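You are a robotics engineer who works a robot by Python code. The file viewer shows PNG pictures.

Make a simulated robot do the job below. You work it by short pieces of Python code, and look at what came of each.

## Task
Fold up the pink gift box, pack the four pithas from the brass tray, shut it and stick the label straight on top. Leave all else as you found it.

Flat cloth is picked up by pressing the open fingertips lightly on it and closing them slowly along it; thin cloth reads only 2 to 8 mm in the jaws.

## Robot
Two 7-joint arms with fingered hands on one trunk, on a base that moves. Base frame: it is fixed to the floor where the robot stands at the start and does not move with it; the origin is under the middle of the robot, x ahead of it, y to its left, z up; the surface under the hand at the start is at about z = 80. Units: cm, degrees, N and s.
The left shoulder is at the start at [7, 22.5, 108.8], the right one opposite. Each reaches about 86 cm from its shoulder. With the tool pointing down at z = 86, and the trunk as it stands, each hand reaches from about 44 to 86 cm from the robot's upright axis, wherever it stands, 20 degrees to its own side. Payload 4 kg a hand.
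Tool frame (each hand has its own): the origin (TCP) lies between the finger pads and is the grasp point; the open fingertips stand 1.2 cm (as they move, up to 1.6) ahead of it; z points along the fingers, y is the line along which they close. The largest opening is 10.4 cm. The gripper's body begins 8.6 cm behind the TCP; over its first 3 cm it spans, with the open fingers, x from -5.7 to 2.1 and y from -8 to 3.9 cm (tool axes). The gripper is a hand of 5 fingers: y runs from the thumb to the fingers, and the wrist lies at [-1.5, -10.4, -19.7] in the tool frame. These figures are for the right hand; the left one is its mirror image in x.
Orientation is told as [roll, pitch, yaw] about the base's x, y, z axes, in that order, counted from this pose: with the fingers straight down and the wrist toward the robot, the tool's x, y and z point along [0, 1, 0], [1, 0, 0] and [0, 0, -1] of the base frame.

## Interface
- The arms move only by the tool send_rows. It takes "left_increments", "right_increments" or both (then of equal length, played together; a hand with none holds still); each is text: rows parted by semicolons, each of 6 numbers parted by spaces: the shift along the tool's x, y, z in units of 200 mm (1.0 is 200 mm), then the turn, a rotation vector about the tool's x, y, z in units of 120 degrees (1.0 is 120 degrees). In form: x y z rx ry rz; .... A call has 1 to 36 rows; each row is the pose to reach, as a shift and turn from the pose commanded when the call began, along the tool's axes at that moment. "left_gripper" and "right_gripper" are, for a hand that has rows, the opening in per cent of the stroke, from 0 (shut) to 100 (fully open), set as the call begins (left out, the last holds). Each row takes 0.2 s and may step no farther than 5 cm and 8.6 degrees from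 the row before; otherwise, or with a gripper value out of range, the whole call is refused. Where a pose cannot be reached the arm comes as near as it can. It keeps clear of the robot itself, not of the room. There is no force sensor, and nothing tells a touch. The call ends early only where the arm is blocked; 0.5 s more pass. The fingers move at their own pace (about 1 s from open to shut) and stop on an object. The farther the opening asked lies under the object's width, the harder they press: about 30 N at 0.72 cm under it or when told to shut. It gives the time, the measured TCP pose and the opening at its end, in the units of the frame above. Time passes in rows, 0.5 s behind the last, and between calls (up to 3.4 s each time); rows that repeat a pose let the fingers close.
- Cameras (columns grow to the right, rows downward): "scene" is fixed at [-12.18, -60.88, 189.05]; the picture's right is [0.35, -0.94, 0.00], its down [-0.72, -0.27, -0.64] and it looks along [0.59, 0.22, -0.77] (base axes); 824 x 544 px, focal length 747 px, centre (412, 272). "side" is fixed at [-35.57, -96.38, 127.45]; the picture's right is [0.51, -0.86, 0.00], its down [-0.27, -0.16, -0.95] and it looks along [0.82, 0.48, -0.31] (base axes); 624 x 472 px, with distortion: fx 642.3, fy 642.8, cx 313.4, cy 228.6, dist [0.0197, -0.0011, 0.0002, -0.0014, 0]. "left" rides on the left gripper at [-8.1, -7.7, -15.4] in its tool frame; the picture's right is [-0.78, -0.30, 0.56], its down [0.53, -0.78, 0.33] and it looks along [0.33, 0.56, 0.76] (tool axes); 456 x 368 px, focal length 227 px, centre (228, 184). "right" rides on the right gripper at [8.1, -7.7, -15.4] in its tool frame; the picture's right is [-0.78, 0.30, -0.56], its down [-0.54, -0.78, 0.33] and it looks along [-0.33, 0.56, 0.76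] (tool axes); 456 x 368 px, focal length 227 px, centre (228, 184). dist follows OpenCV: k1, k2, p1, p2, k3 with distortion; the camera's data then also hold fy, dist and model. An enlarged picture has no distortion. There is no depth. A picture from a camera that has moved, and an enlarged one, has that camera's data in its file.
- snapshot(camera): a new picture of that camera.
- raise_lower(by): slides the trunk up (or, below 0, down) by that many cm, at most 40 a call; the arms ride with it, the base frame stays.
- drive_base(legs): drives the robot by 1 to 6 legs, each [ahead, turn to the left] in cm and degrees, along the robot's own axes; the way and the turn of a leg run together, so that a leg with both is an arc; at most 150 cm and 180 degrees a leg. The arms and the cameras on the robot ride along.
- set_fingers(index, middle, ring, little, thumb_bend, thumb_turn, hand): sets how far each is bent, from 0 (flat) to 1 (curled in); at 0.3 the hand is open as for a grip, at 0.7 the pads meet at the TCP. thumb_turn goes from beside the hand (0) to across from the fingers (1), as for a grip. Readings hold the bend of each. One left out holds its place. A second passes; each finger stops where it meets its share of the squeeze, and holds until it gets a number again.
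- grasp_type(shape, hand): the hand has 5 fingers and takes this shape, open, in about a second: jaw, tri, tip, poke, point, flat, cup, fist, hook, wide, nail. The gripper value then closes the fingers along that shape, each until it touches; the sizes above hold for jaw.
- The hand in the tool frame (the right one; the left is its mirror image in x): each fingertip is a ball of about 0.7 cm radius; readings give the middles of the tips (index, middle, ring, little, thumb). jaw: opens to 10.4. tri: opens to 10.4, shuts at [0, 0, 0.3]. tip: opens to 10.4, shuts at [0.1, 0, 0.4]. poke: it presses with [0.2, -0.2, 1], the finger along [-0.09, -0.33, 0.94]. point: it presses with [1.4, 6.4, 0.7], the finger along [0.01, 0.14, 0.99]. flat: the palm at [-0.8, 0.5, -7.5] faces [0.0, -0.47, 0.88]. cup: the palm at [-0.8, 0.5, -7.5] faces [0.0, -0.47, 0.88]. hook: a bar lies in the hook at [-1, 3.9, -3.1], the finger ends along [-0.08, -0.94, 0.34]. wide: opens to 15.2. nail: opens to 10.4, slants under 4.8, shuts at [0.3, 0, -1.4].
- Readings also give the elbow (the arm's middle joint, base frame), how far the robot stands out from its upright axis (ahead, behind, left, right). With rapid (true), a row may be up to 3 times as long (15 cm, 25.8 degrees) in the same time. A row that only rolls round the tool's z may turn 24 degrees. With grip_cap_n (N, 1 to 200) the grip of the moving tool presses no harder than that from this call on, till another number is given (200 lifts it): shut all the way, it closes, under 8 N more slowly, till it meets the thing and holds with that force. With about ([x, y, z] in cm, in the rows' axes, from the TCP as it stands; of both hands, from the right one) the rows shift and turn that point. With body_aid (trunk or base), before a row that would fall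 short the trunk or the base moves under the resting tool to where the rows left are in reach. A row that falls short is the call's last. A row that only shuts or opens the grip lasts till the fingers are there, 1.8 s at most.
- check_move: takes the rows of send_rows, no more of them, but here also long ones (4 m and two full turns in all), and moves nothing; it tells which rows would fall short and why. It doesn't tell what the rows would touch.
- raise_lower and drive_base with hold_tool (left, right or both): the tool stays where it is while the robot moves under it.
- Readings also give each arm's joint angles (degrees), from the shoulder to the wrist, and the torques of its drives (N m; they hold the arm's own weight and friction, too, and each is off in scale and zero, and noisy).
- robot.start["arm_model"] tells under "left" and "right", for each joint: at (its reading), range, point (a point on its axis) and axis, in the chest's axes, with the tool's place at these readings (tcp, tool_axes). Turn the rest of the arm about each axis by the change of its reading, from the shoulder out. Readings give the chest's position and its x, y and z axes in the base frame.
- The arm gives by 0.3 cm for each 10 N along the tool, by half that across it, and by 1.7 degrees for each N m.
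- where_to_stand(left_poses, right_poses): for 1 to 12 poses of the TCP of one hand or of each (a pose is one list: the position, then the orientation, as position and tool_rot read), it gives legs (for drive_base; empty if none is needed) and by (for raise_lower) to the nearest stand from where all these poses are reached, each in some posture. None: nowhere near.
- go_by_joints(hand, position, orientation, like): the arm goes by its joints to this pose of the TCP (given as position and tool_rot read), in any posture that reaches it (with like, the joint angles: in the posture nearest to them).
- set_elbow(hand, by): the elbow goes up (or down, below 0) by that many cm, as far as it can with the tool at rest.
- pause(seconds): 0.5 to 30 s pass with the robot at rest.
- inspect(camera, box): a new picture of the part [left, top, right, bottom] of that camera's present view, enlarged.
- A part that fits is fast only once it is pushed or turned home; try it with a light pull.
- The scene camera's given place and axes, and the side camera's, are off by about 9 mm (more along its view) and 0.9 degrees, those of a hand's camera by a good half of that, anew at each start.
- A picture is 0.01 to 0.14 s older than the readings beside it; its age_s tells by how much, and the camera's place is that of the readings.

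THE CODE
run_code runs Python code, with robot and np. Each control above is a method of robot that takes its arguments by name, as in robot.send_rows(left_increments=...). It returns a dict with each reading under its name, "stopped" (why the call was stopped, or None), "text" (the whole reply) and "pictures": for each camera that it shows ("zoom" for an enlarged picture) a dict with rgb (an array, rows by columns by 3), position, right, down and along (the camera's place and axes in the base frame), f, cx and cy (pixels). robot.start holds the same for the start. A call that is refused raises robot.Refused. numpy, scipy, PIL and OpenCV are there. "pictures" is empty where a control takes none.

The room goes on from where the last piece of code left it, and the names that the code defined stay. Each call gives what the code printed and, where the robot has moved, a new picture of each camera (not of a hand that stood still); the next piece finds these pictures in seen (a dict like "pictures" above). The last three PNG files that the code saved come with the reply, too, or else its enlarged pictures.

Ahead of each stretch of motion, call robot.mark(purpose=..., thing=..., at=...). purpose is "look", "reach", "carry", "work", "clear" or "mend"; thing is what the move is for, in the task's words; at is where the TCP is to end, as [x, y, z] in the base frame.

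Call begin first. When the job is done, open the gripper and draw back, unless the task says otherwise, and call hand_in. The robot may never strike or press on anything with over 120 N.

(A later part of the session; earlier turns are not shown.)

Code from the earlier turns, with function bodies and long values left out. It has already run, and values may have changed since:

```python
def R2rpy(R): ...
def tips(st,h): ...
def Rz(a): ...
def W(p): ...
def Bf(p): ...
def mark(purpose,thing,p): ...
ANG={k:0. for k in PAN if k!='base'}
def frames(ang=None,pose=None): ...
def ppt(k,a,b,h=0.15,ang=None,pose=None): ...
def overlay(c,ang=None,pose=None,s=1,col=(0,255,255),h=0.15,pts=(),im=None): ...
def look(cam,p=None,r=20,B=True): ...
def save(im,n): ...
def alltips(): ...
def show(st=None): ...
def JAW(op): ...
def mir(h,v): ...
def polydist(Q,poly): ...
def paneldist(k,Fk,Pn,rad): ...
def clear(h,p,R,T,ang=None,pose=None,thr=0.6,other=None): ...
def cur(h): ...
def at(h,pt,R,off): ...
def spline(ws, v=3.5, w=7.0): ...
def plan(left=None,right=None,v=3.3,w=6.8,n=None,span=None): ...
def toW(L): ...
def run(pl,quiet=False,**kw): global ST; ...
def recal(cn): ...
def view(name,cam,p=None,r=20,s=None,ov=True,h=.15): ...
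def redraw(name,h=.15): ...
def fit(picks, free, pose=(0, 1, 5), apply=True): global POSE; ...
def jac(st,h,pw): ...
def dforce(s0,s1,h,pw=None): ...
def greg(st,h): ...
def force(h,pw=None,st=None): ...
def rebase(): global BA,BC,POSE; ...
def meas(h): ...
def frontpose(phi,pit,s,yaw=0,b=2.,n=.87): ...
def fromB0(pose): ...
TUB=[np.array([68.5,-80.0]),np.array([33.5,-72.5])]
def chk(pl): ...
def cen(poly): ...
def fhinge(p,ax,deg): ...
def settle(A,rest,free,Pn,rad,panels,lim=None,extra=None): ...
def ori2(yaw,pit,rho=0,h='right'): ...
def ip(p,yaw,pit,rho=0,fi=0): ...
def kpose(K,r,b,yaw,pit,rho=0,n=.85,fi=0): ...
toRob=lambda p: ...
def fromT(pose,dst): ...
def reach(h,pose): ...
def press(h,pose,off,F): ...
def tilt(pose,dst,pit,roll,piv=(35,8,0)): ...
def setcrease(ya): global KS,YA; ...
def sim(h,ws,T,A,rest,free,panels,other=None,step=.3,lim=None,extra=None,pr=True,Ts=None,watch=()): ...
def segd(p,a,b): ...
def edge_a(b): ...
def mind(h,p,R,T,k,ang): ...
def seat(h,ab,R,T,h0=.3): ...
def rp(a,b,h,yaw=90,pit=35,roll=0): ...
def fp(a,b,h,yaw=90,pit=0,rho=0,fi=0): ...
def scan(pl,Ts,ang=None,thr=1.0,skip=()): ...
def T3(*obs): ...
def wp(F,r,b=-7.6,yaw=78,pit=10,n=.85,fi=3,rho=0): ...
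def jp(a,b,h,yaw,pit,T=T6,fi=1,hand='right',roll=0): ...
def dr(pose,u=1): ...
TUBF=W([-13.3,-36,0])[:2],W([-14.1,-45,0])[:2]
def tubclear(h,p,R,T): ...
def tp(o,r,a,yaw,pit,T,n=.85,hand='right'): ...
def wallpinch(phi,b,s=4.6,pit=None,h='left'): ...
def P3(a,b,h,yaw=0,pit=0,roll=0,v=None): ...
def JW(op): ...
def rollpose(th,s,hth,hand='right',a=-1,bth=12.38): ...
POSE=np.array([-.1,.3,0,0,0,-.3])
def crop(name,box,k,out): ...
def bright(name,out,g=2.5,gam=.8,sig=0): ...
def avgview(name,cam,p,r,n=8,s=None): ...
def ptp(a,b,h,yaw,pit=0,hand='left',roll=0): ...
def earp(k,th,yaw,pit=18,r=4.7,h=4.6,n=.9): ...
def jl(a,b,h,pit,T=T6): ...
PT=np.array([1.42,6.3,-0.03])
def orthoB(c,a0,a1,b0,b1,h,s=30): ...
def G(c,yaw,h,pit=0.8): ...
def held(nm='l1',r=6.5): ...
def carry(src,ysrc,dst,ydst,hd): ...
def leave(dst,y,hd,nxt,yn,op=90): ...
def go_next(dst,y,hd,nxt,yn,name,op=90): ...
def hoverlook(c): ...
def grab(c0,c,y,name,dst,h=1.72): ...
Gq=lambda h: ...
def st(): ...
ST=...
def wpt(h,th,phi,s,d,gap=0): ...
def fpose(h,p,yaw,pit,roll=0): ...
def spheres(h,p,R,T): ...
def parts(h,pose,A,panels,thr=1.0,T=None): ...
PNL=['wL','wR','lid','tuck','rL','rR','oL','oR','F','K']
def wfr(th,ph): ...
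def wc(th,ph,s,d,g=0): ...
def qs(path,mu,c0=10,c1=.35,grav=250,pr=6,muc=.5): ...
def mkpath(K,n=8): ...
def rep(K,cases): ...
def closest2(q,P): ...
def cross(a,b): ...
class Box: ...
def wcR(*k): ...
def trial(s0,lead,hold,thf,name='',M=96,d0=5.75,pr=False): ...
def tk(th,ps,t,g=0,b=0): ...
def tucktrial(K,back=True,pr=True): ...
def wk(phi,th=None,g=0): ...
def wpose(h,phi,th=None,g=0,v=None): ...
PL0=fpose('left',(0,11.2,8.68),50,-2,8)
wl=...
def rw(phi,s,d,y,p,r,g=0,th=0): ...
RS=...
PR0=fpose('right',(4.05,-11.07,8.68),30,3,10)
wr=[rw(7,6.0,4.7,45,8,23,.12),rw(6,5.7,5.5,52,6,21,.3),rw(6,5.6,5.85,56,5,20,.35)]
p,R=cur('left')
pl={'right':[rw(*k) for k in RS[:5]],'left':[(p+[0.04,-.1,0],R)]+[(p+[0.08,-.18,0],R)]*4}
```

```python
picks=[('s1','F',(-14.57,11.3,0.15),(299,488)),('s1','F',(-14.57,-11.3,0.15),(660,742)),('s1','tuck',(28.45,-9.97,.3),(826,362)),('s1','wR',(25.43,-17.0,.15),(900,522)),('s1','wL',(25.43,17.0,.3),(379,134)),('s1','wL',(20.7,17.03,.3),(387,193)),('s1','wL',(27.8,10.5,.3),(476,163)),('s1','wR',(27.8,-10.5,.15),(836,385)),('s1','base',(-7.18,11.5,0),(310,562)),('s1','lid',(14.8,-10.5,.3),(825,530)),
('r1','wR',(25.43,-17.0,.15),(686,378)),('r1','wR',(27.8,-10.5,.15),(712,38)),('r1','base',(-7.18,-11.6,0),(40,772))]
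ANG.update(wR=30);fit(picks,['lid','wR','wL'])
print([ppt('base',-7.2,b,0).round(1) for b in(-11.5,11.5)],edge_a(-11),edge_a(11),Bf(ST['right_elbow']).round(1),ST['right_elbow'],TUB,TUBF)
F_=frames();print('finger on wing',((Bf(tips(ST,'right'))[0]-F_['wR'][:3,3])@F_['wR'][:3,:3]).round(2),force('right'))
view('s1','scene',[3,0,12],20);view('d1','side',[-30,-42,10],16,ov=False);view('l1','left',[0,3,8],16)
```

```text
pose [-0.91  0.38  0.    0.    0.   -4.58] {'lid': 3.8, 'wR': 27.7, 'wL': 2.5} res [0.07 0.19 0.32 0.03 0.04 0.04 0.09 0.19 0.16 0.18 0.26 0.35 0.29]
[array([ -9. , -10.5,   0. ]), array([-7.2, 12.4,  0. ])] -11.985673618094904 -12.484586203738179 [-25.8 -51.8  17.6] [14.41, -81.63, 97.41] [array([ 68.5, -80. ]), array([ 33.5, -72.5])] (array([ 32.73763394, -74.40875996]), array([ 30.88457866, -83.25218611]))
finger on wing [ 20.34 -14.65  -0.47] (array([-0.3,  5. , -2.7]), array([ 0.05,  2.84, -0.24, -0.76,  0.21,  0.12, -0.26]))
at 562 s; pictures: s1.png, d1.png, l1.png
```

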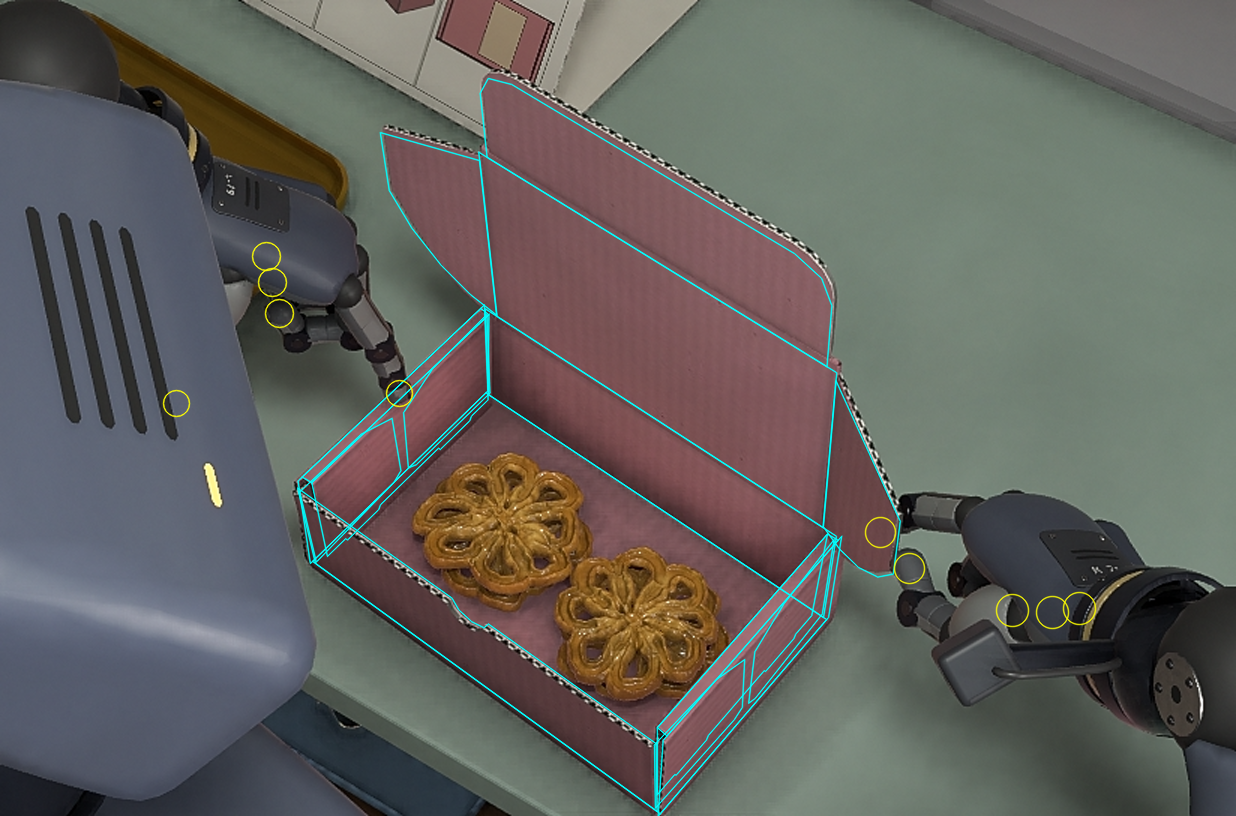

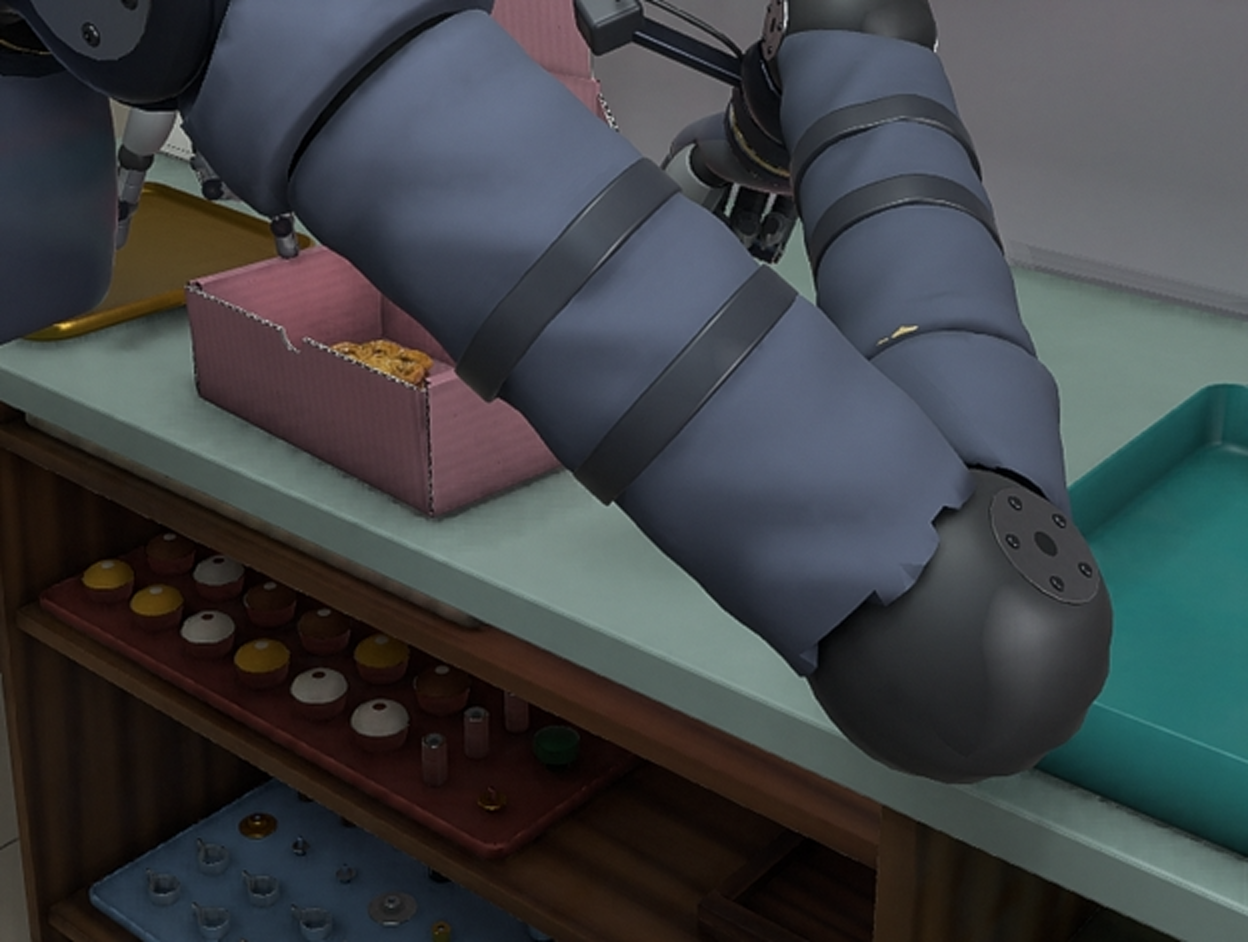

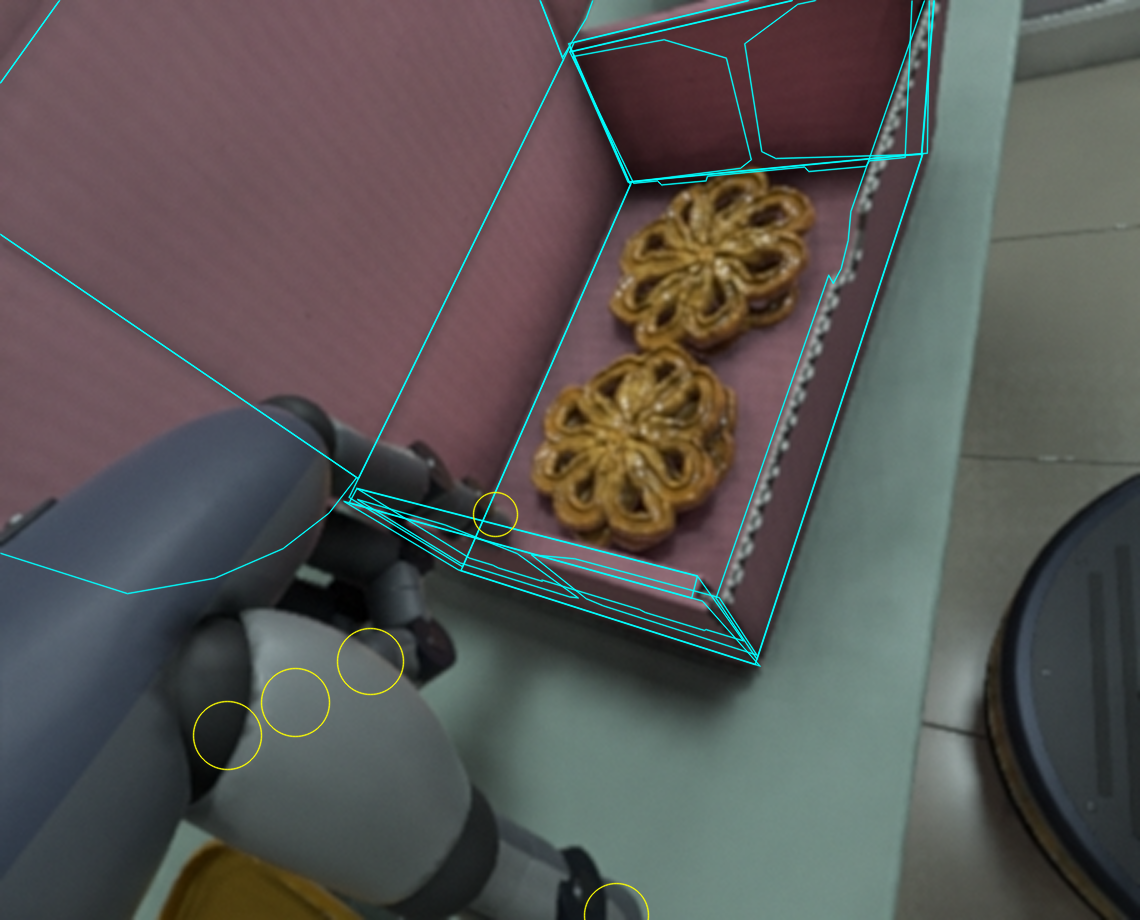

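```python
view('s1','scene',[3,0,12],20,ov=False);view('r1','right',[2,-10,12],13,ov=False)
picks=[('s1','F',(-14.57,11.3,0.15),(297,490)),('s1','F',(-14.57,-11.3,0.15),(658,742)),('s1','tuck',(28.45,-9.97,.3),(831,358)),('s1','wR',(25.43,-17.0,.15),(899,518)),('s1','wL',(25.43,17.0,.3),(383,130)),('s1','wL',(27.8,10.5,.3),(481,156)),('s1','wR',(27.8,-10.5,.15),(841,376)),('s1','base',(-7.18,11.5,0),(309,562)),('s1','lid',(14.8,-10.5,.3),(825,530))]
fit(picks,['lid','wR','wL']);rebase()
F_=frames();print('finger on wing',((Bf(tips(ST,'right'))[0]-F_['wR'][:3,3])@F_['wR'][:3,:3]).round(2),Bf(tips(ST,'right'))[0],Bf(tips(ST,'left'))[0],R2rpy(cur('right')[1]))
for y,p,r in[(30,3,10),(38,3,10),(45,3,8),(38,10,12),(50,0,5)]:
    po=fpose('right',(4.05,-11.07,8.68),y,p,r);print((y,p,r),reach('right',po),[parts('right',po,{'wR':94,'lid':th},['wR'],1.) for th in(0,15,45)])
view('r2','right',[2,-10,12],13)
```

```text
pose [-0.88  0.38  0.    0.    0.   -4.43] {'lid': 2.1, 'wR': 30.6, 'wL': 2.0} res [0.09 0.06 0.18 0.06 0.02 0.1  0.08 0.19 0.2 ]
box [ 50.3  -36.34  79.79] -17.33
finger on wing [ 20.3  -14.75  -0.49] [  5.22472288 -14.47882985  13.36013428] [-0.35441865 10.76521386  8.53741357] [17.         -5.         47.43368208]
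(30, 3, 10) 26.1 [{'wR:index': 0.21, 'wR:index_tip': 0.07}, {'wR:index': 0.16, 'wR:index_tip': -0.1}, {'wR:index': 0.04, 'wR:index_tip': -0.18}]
(38, 3, 10) 27.7 [{'wR:index': 0.21, 'wR:index_tip': 0.07}, {'wR:index': 0.16, 'wR:index_tip': -0.1}, {'wR:index': 0.04, 'wR:index_tip': -0.18}]
(45, 3, 8) 29.0 [{'wR:index': 0.17, 'wR:index_tip': 0.07}, {'wR:index': 0.12, 'wR:index_tip': -0.1}, {'wR:index': -0.0, 'wR:index_tip': -0.18}]
(38, 10, 12) 27.7 [{'wR:index': 0.35, 'wR:index_tip': 0.07}, {'wR:index': 0.3, 'wR:index_tip': -0.1}, {'wR:index': 0.18, 'wR:index_tip': -0.18}]
(50, 0, 5) 29.9 [{'wR:index': 0.06, 'wR:index_tip': 0.07}, {'wR:index': 0.01, 'wR:index_tip': -0.1}, {'wR:index': -0.11, 'wR:index_tip': -0.18}]
at 569 s; pictures: s1.png, r1.png, r2.png
```

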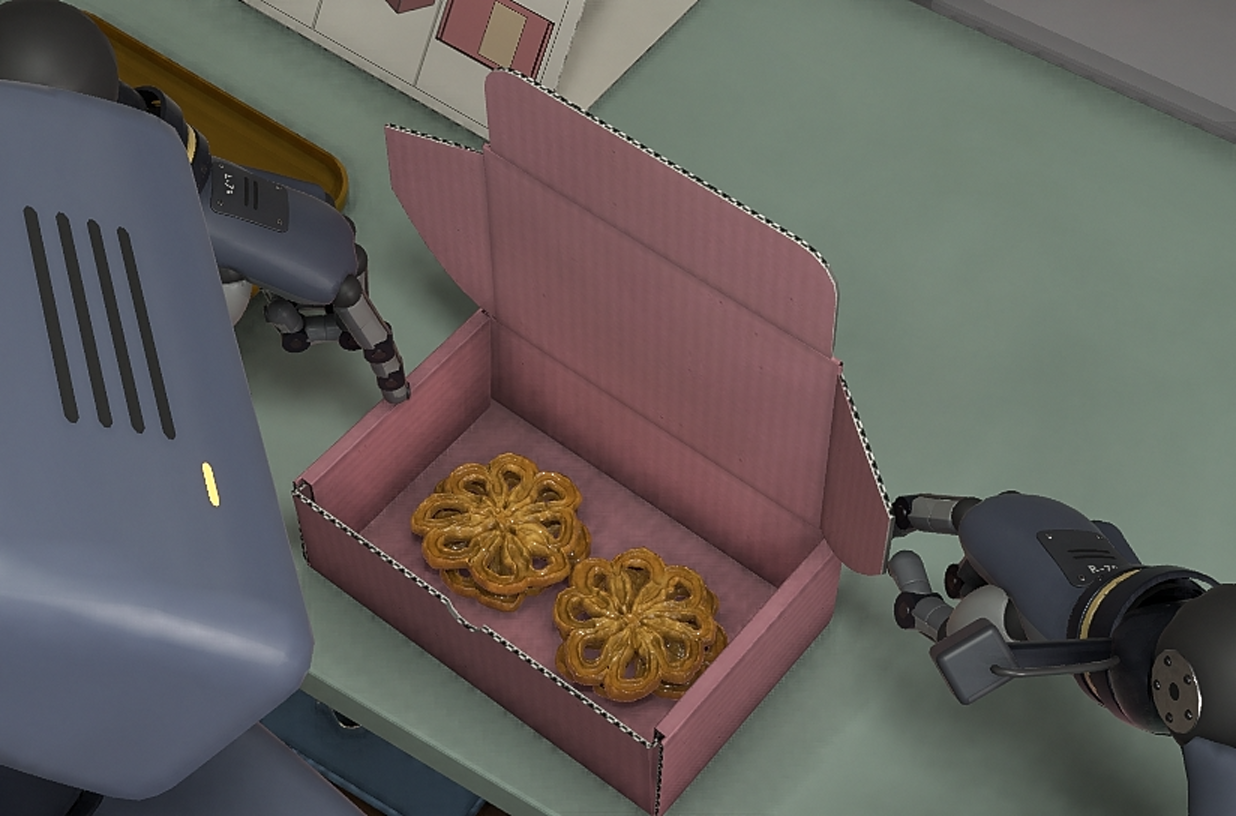

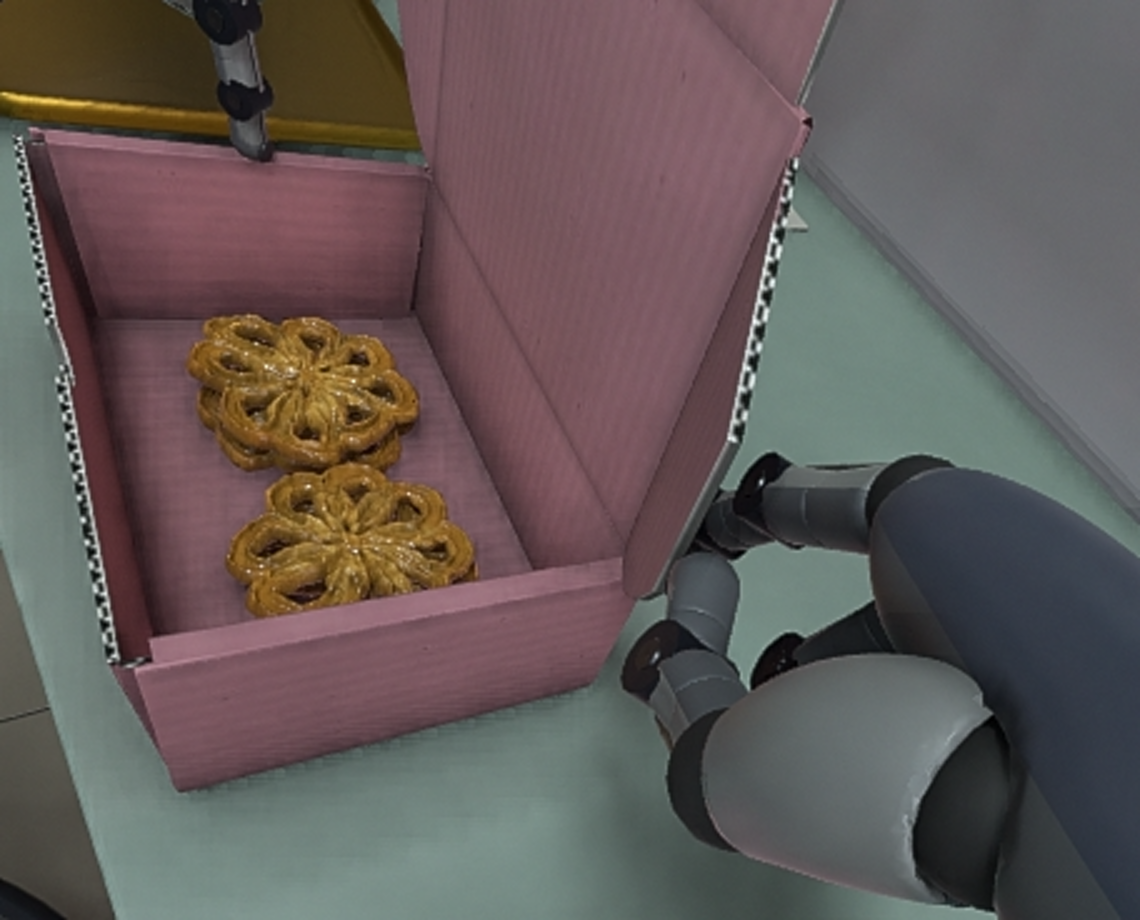

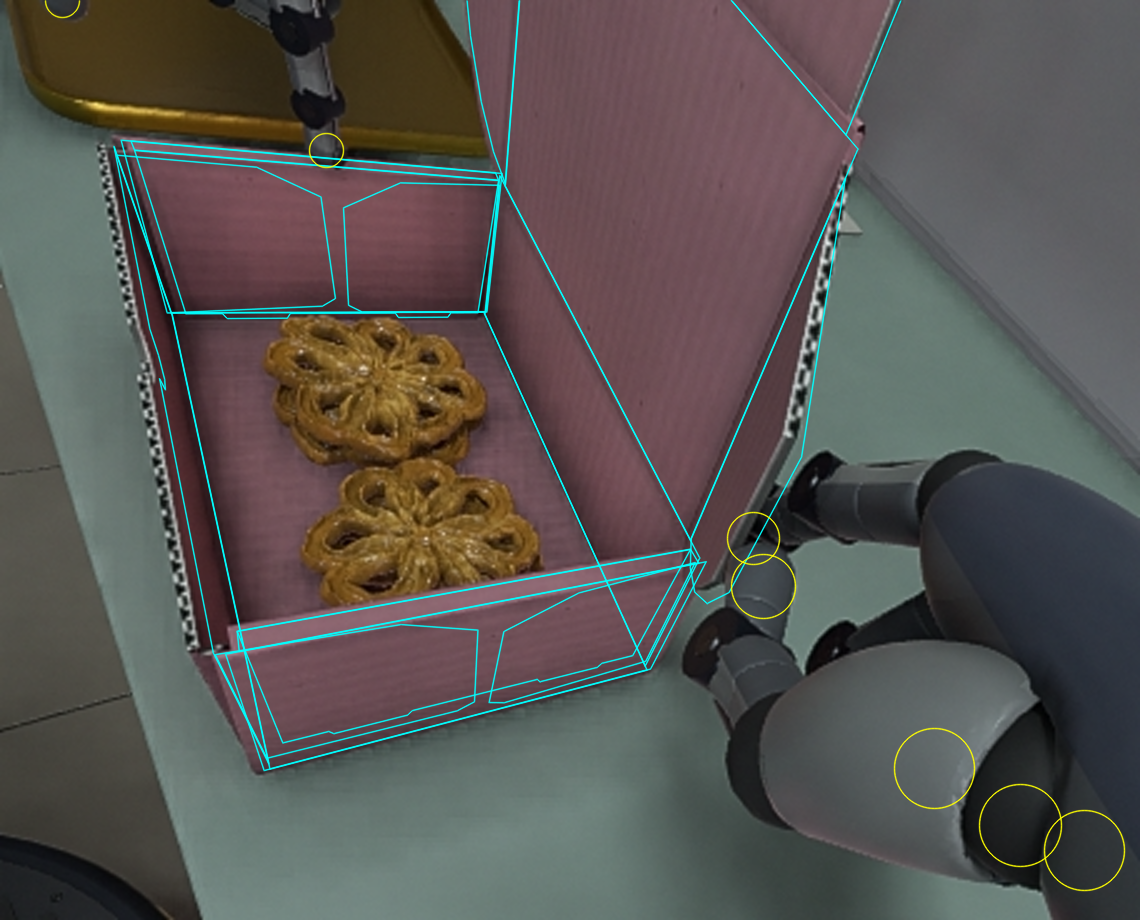

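```python
RS=[(47,5.3,4.15,46.5,5,16),(54,5.2,4.1,45.5,5,15.5),(61,5.0,4.0,44.5,5,15),(68,4.65,3.85,43.5,5,14),(75,4.2,3.7,42.5,4.5,13),(81,3.7,3.5,41.5,4.5,12.5),(86,3.1,3.35,40.5,4,12),(90,2.5,3.2,39.5,4,11),(93,1.95,3.05,38.5,4,10.5),(95,1.6,2.95,38,4,10)]
pl={'right':[rw(*k) for k in RS]}
print([wcR(0,*k[:3]).round(2).tolist() for k in RS],cur('right')[0]+cur('right')[1]@PT)
if chk(pl):
    mark('work','right wing of the gift box lid',pl['right'][-1][0])
    run(pl);print(force('left')[0],force('right')[0]);ANG.update(wR=93,lid=0)
    view('s1','scene',[3,0,12],20);view('r1','right',[2,-10,10],10);view('l1','left',[0,3,10],18)
```

```text
[[4.57, -13.95, 13.12], [4.21, -13.6, 13.02], [3.94, -13.18, 12.82], [3.78, -12.73, 12.47], [3.68, -12.28, 12.02], [3.71, -11.89, 11.52], [3.75, -11.58, 10.92], [3.83, -11.35, 10.32], [3.94, -11.19, 9.77], [4.02, -11.09, 9.42]] [  5.37071461 -14.10136474  13.02      ]
10 rows: ok
t 573.9 stopped None
left B [-3.88 14.79  9.07] rpy [ -6.9   1.7 -45.5] err [ 0.24 -0.18  0.8 ] [-1.3 -2.   0. ] open 9.08 tip [0.35, 0.93, 0.95, 0.96, 0.34, 0.97]
   tips [[-0.16, 10.97, 8.52], [-2.96, 16.0, 13.76], [-1.99, 17.31, 14.25], [-1.25, 18.38, 14.82], [-8.02, 18.95, 9.09]]
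   q [27.5, 48.3, -30.7, 121.5, 71.4, -77.0, -6.9] tau [3.75, 5.71, 0.32, 0.3, -0.45, -1.51, -0.13]
right B [ -0.29 -16.09   9.05] rpy [10.  -4.4 37.6] err [-0.23 -0.04  0.35] [ 0.2 -0.3 -0.4] open 0.0 point [0.29, 1.0, 1.0, 1.0, 0.98, 0.87]
   tips [[3.71, -11.29, 9.85], [0.01, -18.25, 14.51], [0.7, -19.8, 14.76], [1.51, -20.76, 14.91], [1.18, -13.31, 12.3]]
   q [7.8, 45.0, -19.7, 138.0, 43.8, -74.9, 25.9] tau [6.55, 8.35, 3.14, 2.33, 0.18, 1.3, -0.14]
[ -3.8   1.9 -14.2] [ 1.   4.  -2.7]
at 579 s; pictures: scene, right, side, s1.png, r1.png, l1.png
```

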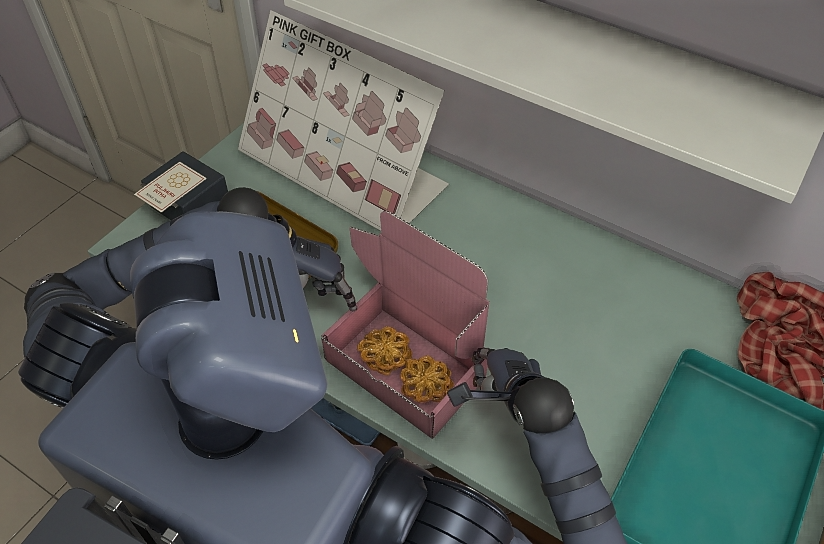

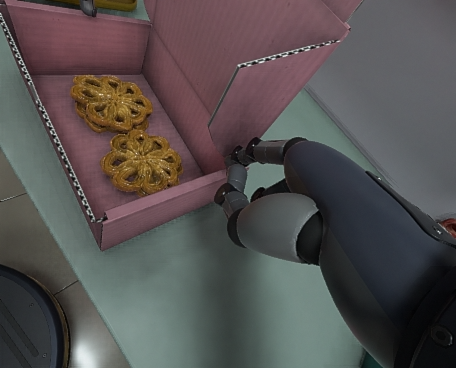

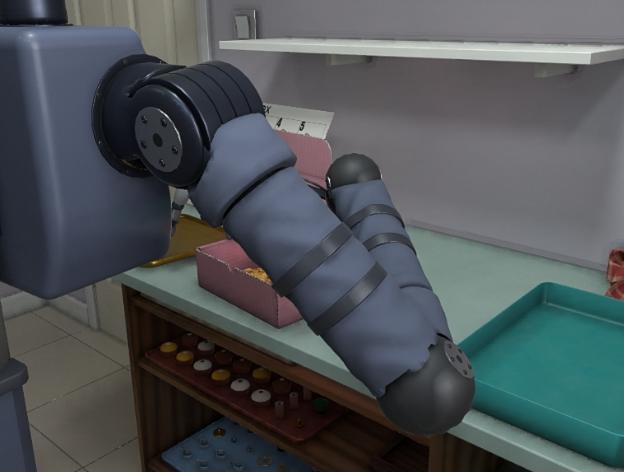

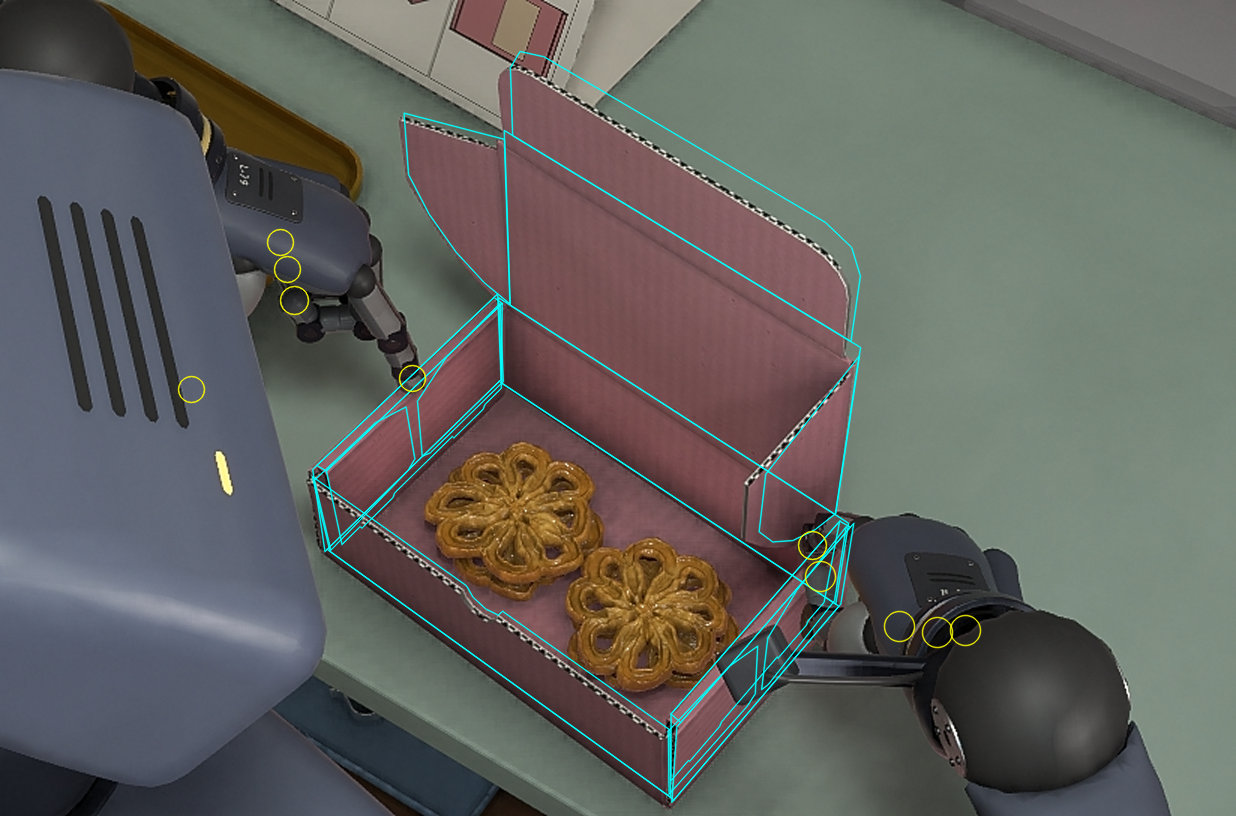

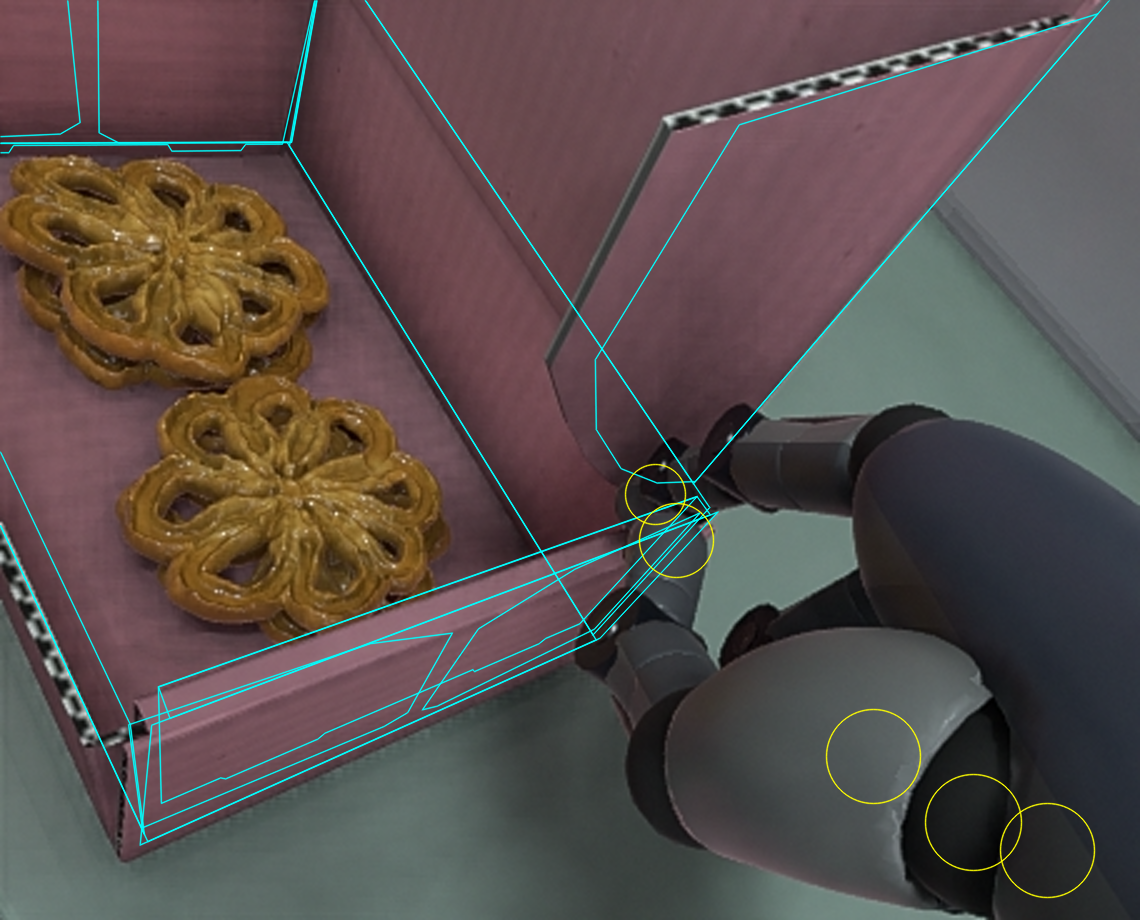

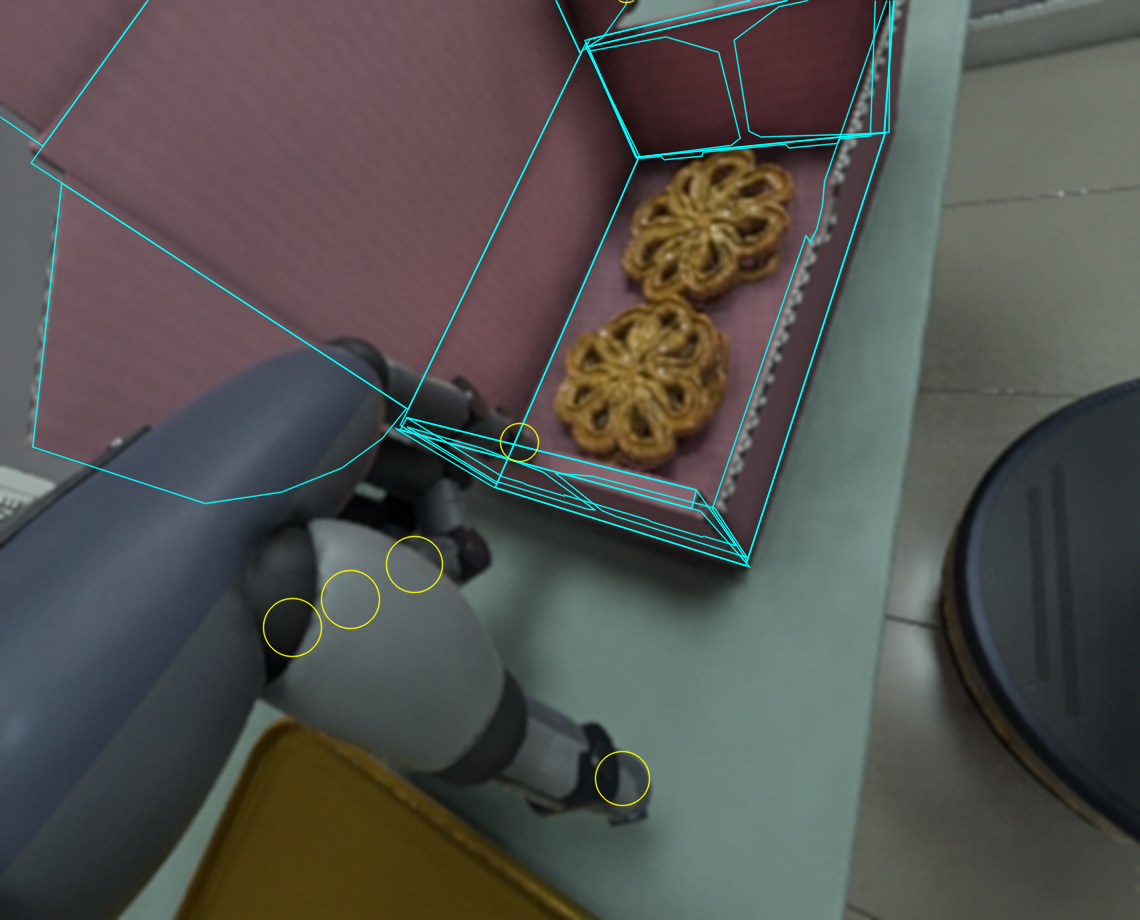

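```python
PR0=fpose('right',(3.95,-11.15,8.55),38,4,10);PRp=press('right',PR0,PT,[0,2,-7])
p,R=cur('left')
pl={'right':[fpose('right',(4.0,-11.12,8.9),38,4,10),PR0,PRp],'left':[(p,R),(p,R),(p+[0,0,.2],R)]}
print(PRp[0]+PRp[1]@PT)
if chk(pl):
    mark('work','gift box, held by its right wall',PR0[0])
    run(pl);print(force('left')[0],force('right')[0]);ANG.update(wR=97,lid=3)
    view('s1','scene',[3,0,12],20);view('r1','right',[2,-10,10],8);view('s2','scene',[3,-11,9],5,ov=False)
```

```text
[  3.70982227 -11.29363028   7.93742339]
3 rows: ok
t 582.6 stopped None
left B [-3.89 14.85  9.16] rpy [ -7.    2.  -45.5] err [ 0.23 -0.12  0.69] [-1.1 -1.7  0. ] open 9.13 tip [0.35, 0.93, 0.95, 0.96, 0.34, 0.97]
   tips [[-0.32, 11.16, 8.62], [-2.94, 16.04, 13.84], [-1.98, 17.36, 14.34], [-1.23, 18.42, 14.91], [-8.03, 19.01, 9.21]]
   q [27.9, 48.2, -30.8, 121.4, 71.4, -77.5, -6.6] tau [5.27, 5.29, 0.97, 0.72, -0.21, -1.48, -0.08]
right B [ -0.43 -16.15   7.73] rpy [10.  -3.6 38.1] err [-0.07  0.12  0.38] [ 0.6 -0.4 -0.1] open 0.0 point [0.27, 1.0, 1.0, 1.0, 0.98, 0.87]
   tips [[3.85, -11.1, 8.58], [-0.05, -18.27, 13.21], [0.66, -19.81, 13.46], [1.48, -20.75, 13.61], [1.05, -13.33, 10.94]]
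   q [6.9, 45.1, -20.4, 136.7, 43.5, -73.8, 24.7] tau [4.79, 9.06, 2.34, 1.53, 0.2, 0.55, -0.28]
[ -4.9   2.4 -11.1] [ 0.1  2.2 -6. ]
at 588 s; pictures: scene, right, side, s1.png, r1.png, s2.png
```

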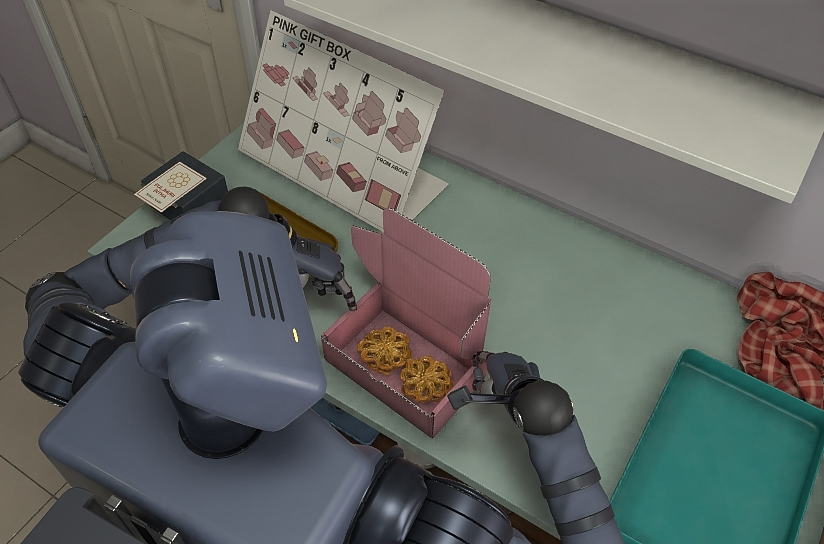

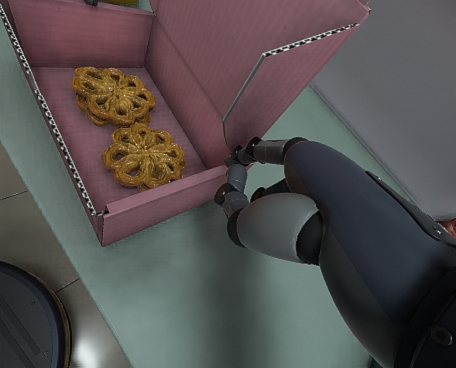

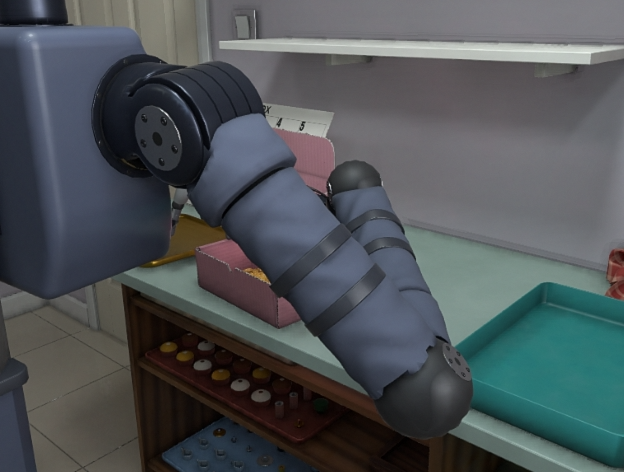

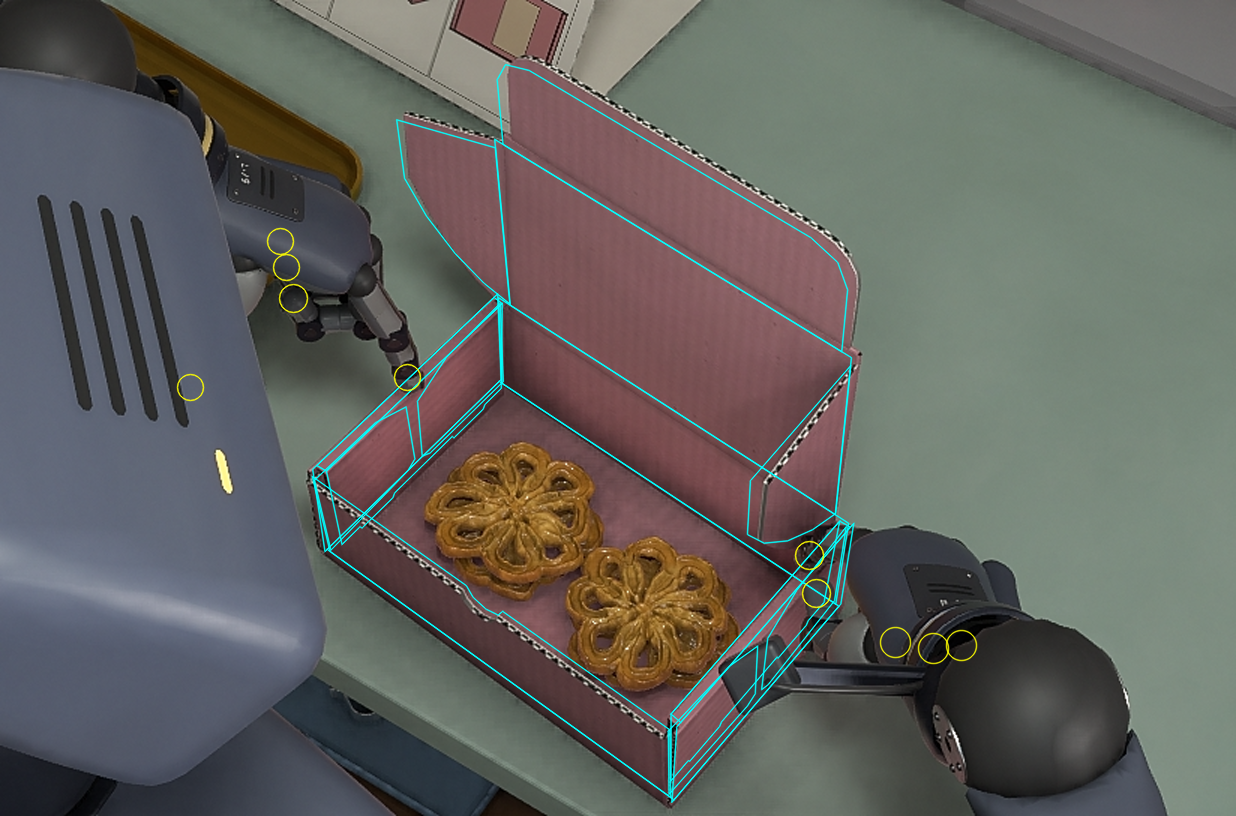

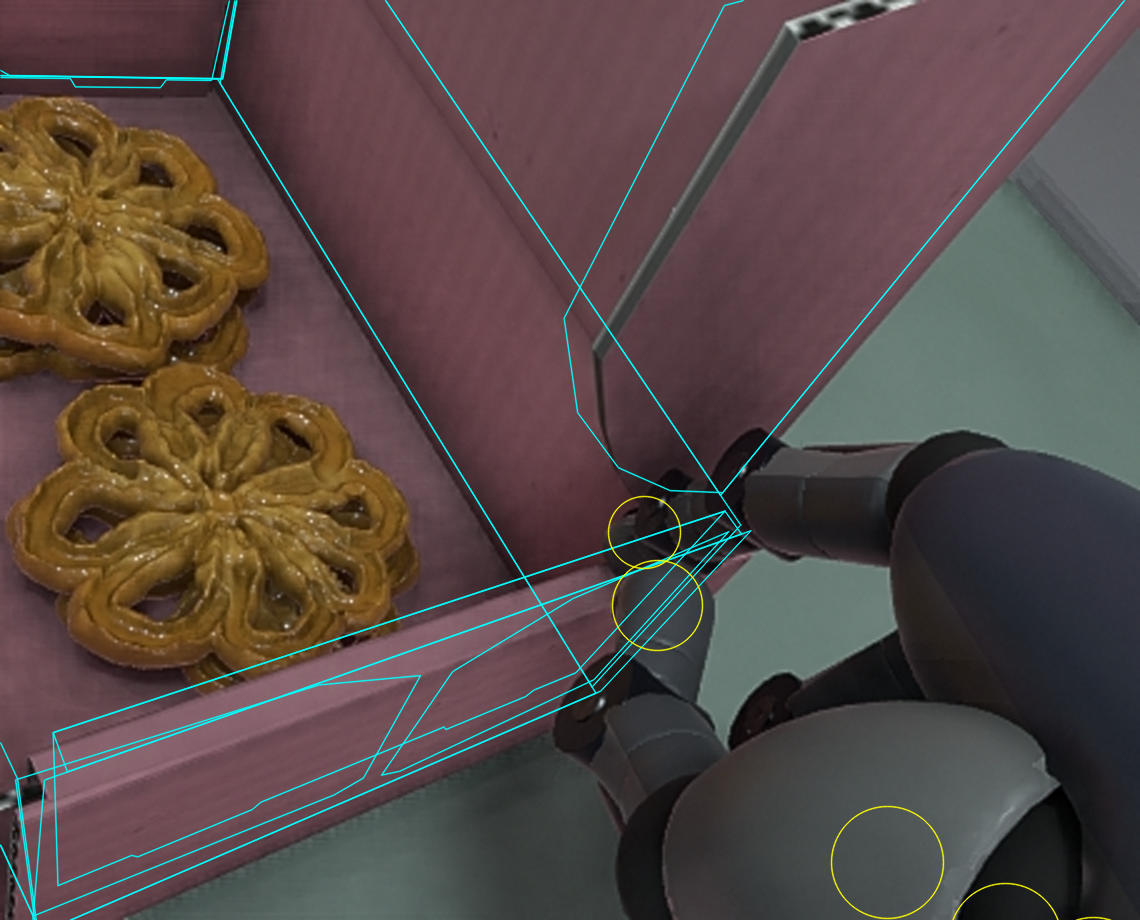

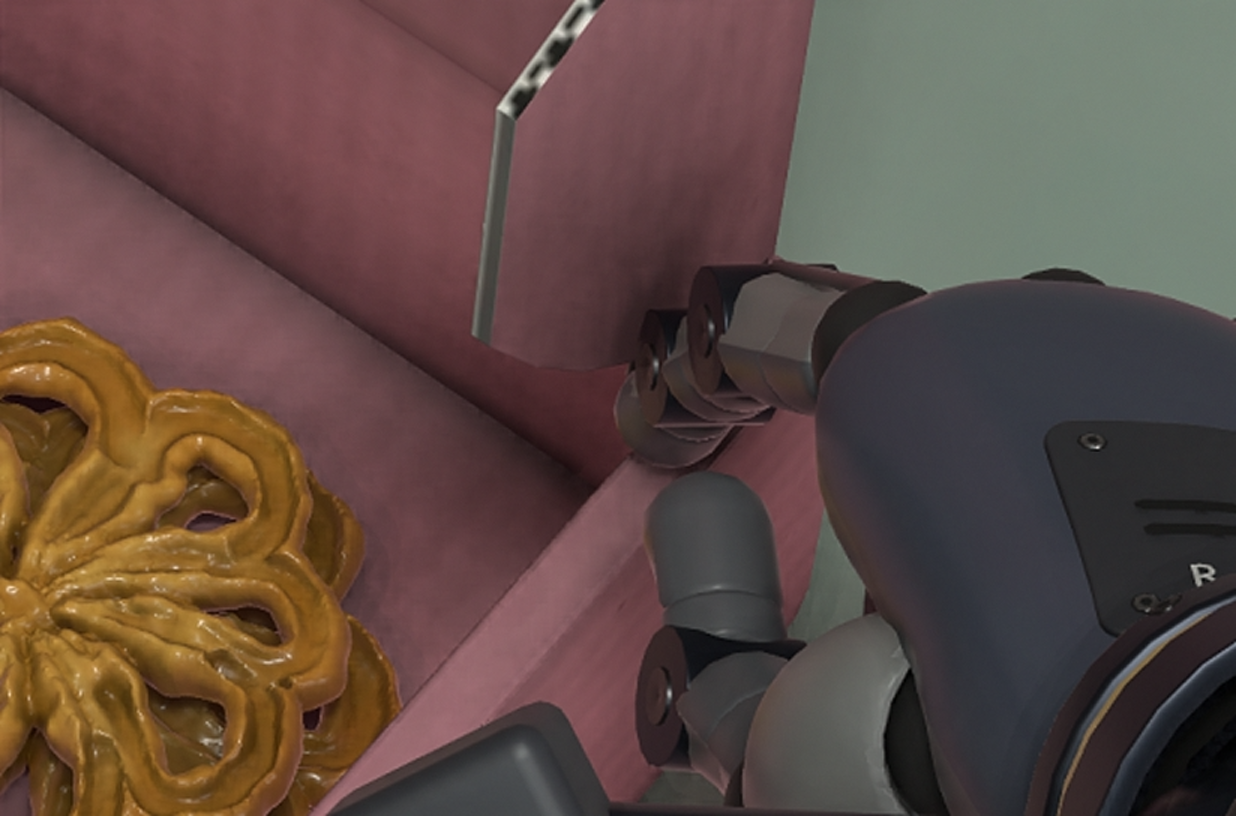

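```python
def mv(pose,u,t=(4.7,-.5),yaw=5,dh=0):
    Q=Rz(yaw*u);return (Q@pose[0]+np.array([t[0]*u,t[1]*u,dh]),Q@pose[1])
L0,R0_=cur('left'),cur('right');us=[.04,.13,.28,.46,.64,.8,.92,1.0,.97]
pl={'left':[mv(L0,u,dh=.1) for u in us],'right':[mv(R0_,u,dh=-.15) for u in us]}
if chk(pl):
    mark('mend','gift box, slid back from the table edge',pl['right'][-1][0])
    run(pl);print(force('left')[0],force('right')[0]);POSE[:]=[4.4,-.5,0,0,0,4.8];ANG.update(wR=91,lid=1)
    view('s1','scene',[6,0,12],20);view('r1','right',[5,-6,10],15);view('l1','left',[5,3,10],18)
```

```text
9 rows: ok
t 592.6 stopped None
left B [-0.83 13.9   9.27] rpy [ -7.3   2.4 -41.1] err [-0.01 -0.19  0.7 ] [-0.9 -1.3 -0.4] open 9.16 tip [0.36, 0.93, 0.95, 0.96, 0.34, 0.97]
   tips [[2.88, 10.56, 8.56], [0.07, 15.16, 13.95], [0.93, 16.55, 14.44], [1.6, 17.66, 15.0], [-5.28, 17.73, 9.36]]
   q [32.4, 43.1, -33.5, 116.8, 67.1, -79.2, -2.3] tau [6.48, 5.73, 2.13, 0.05, -1.04, -0.73, -0.11]
right B [  5.27 -16.47   7.77] rpy [ 9.8 -4.3 43.6] err [-0.31  0.26  0.57] [ 1.  -1.   0.5] open 0.0 point [0.27, 1.0, 1.0, 1.0, 0.98, 0.87]
   tips [[8.98, -11.01, 8.55], [5.79, -18.57, 13.24], [6.63, -20.04, 13.5], [7.54, -20.9, 13.65], [6.43, -13.54, 11.01]]
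   q [15.6, 44.6, -21.7, 124.1, 53.8, -70.6, 12.3] tau [6.84, 12.62, 3.66, 0.33, -0.52, -0.31, -0.15]
[  0.    3.  -11.2] [-0.3 -4.3 -4.5]
at 598 s; pictures: scene, right, left, side, s1.png, r1.png, l1.png
```

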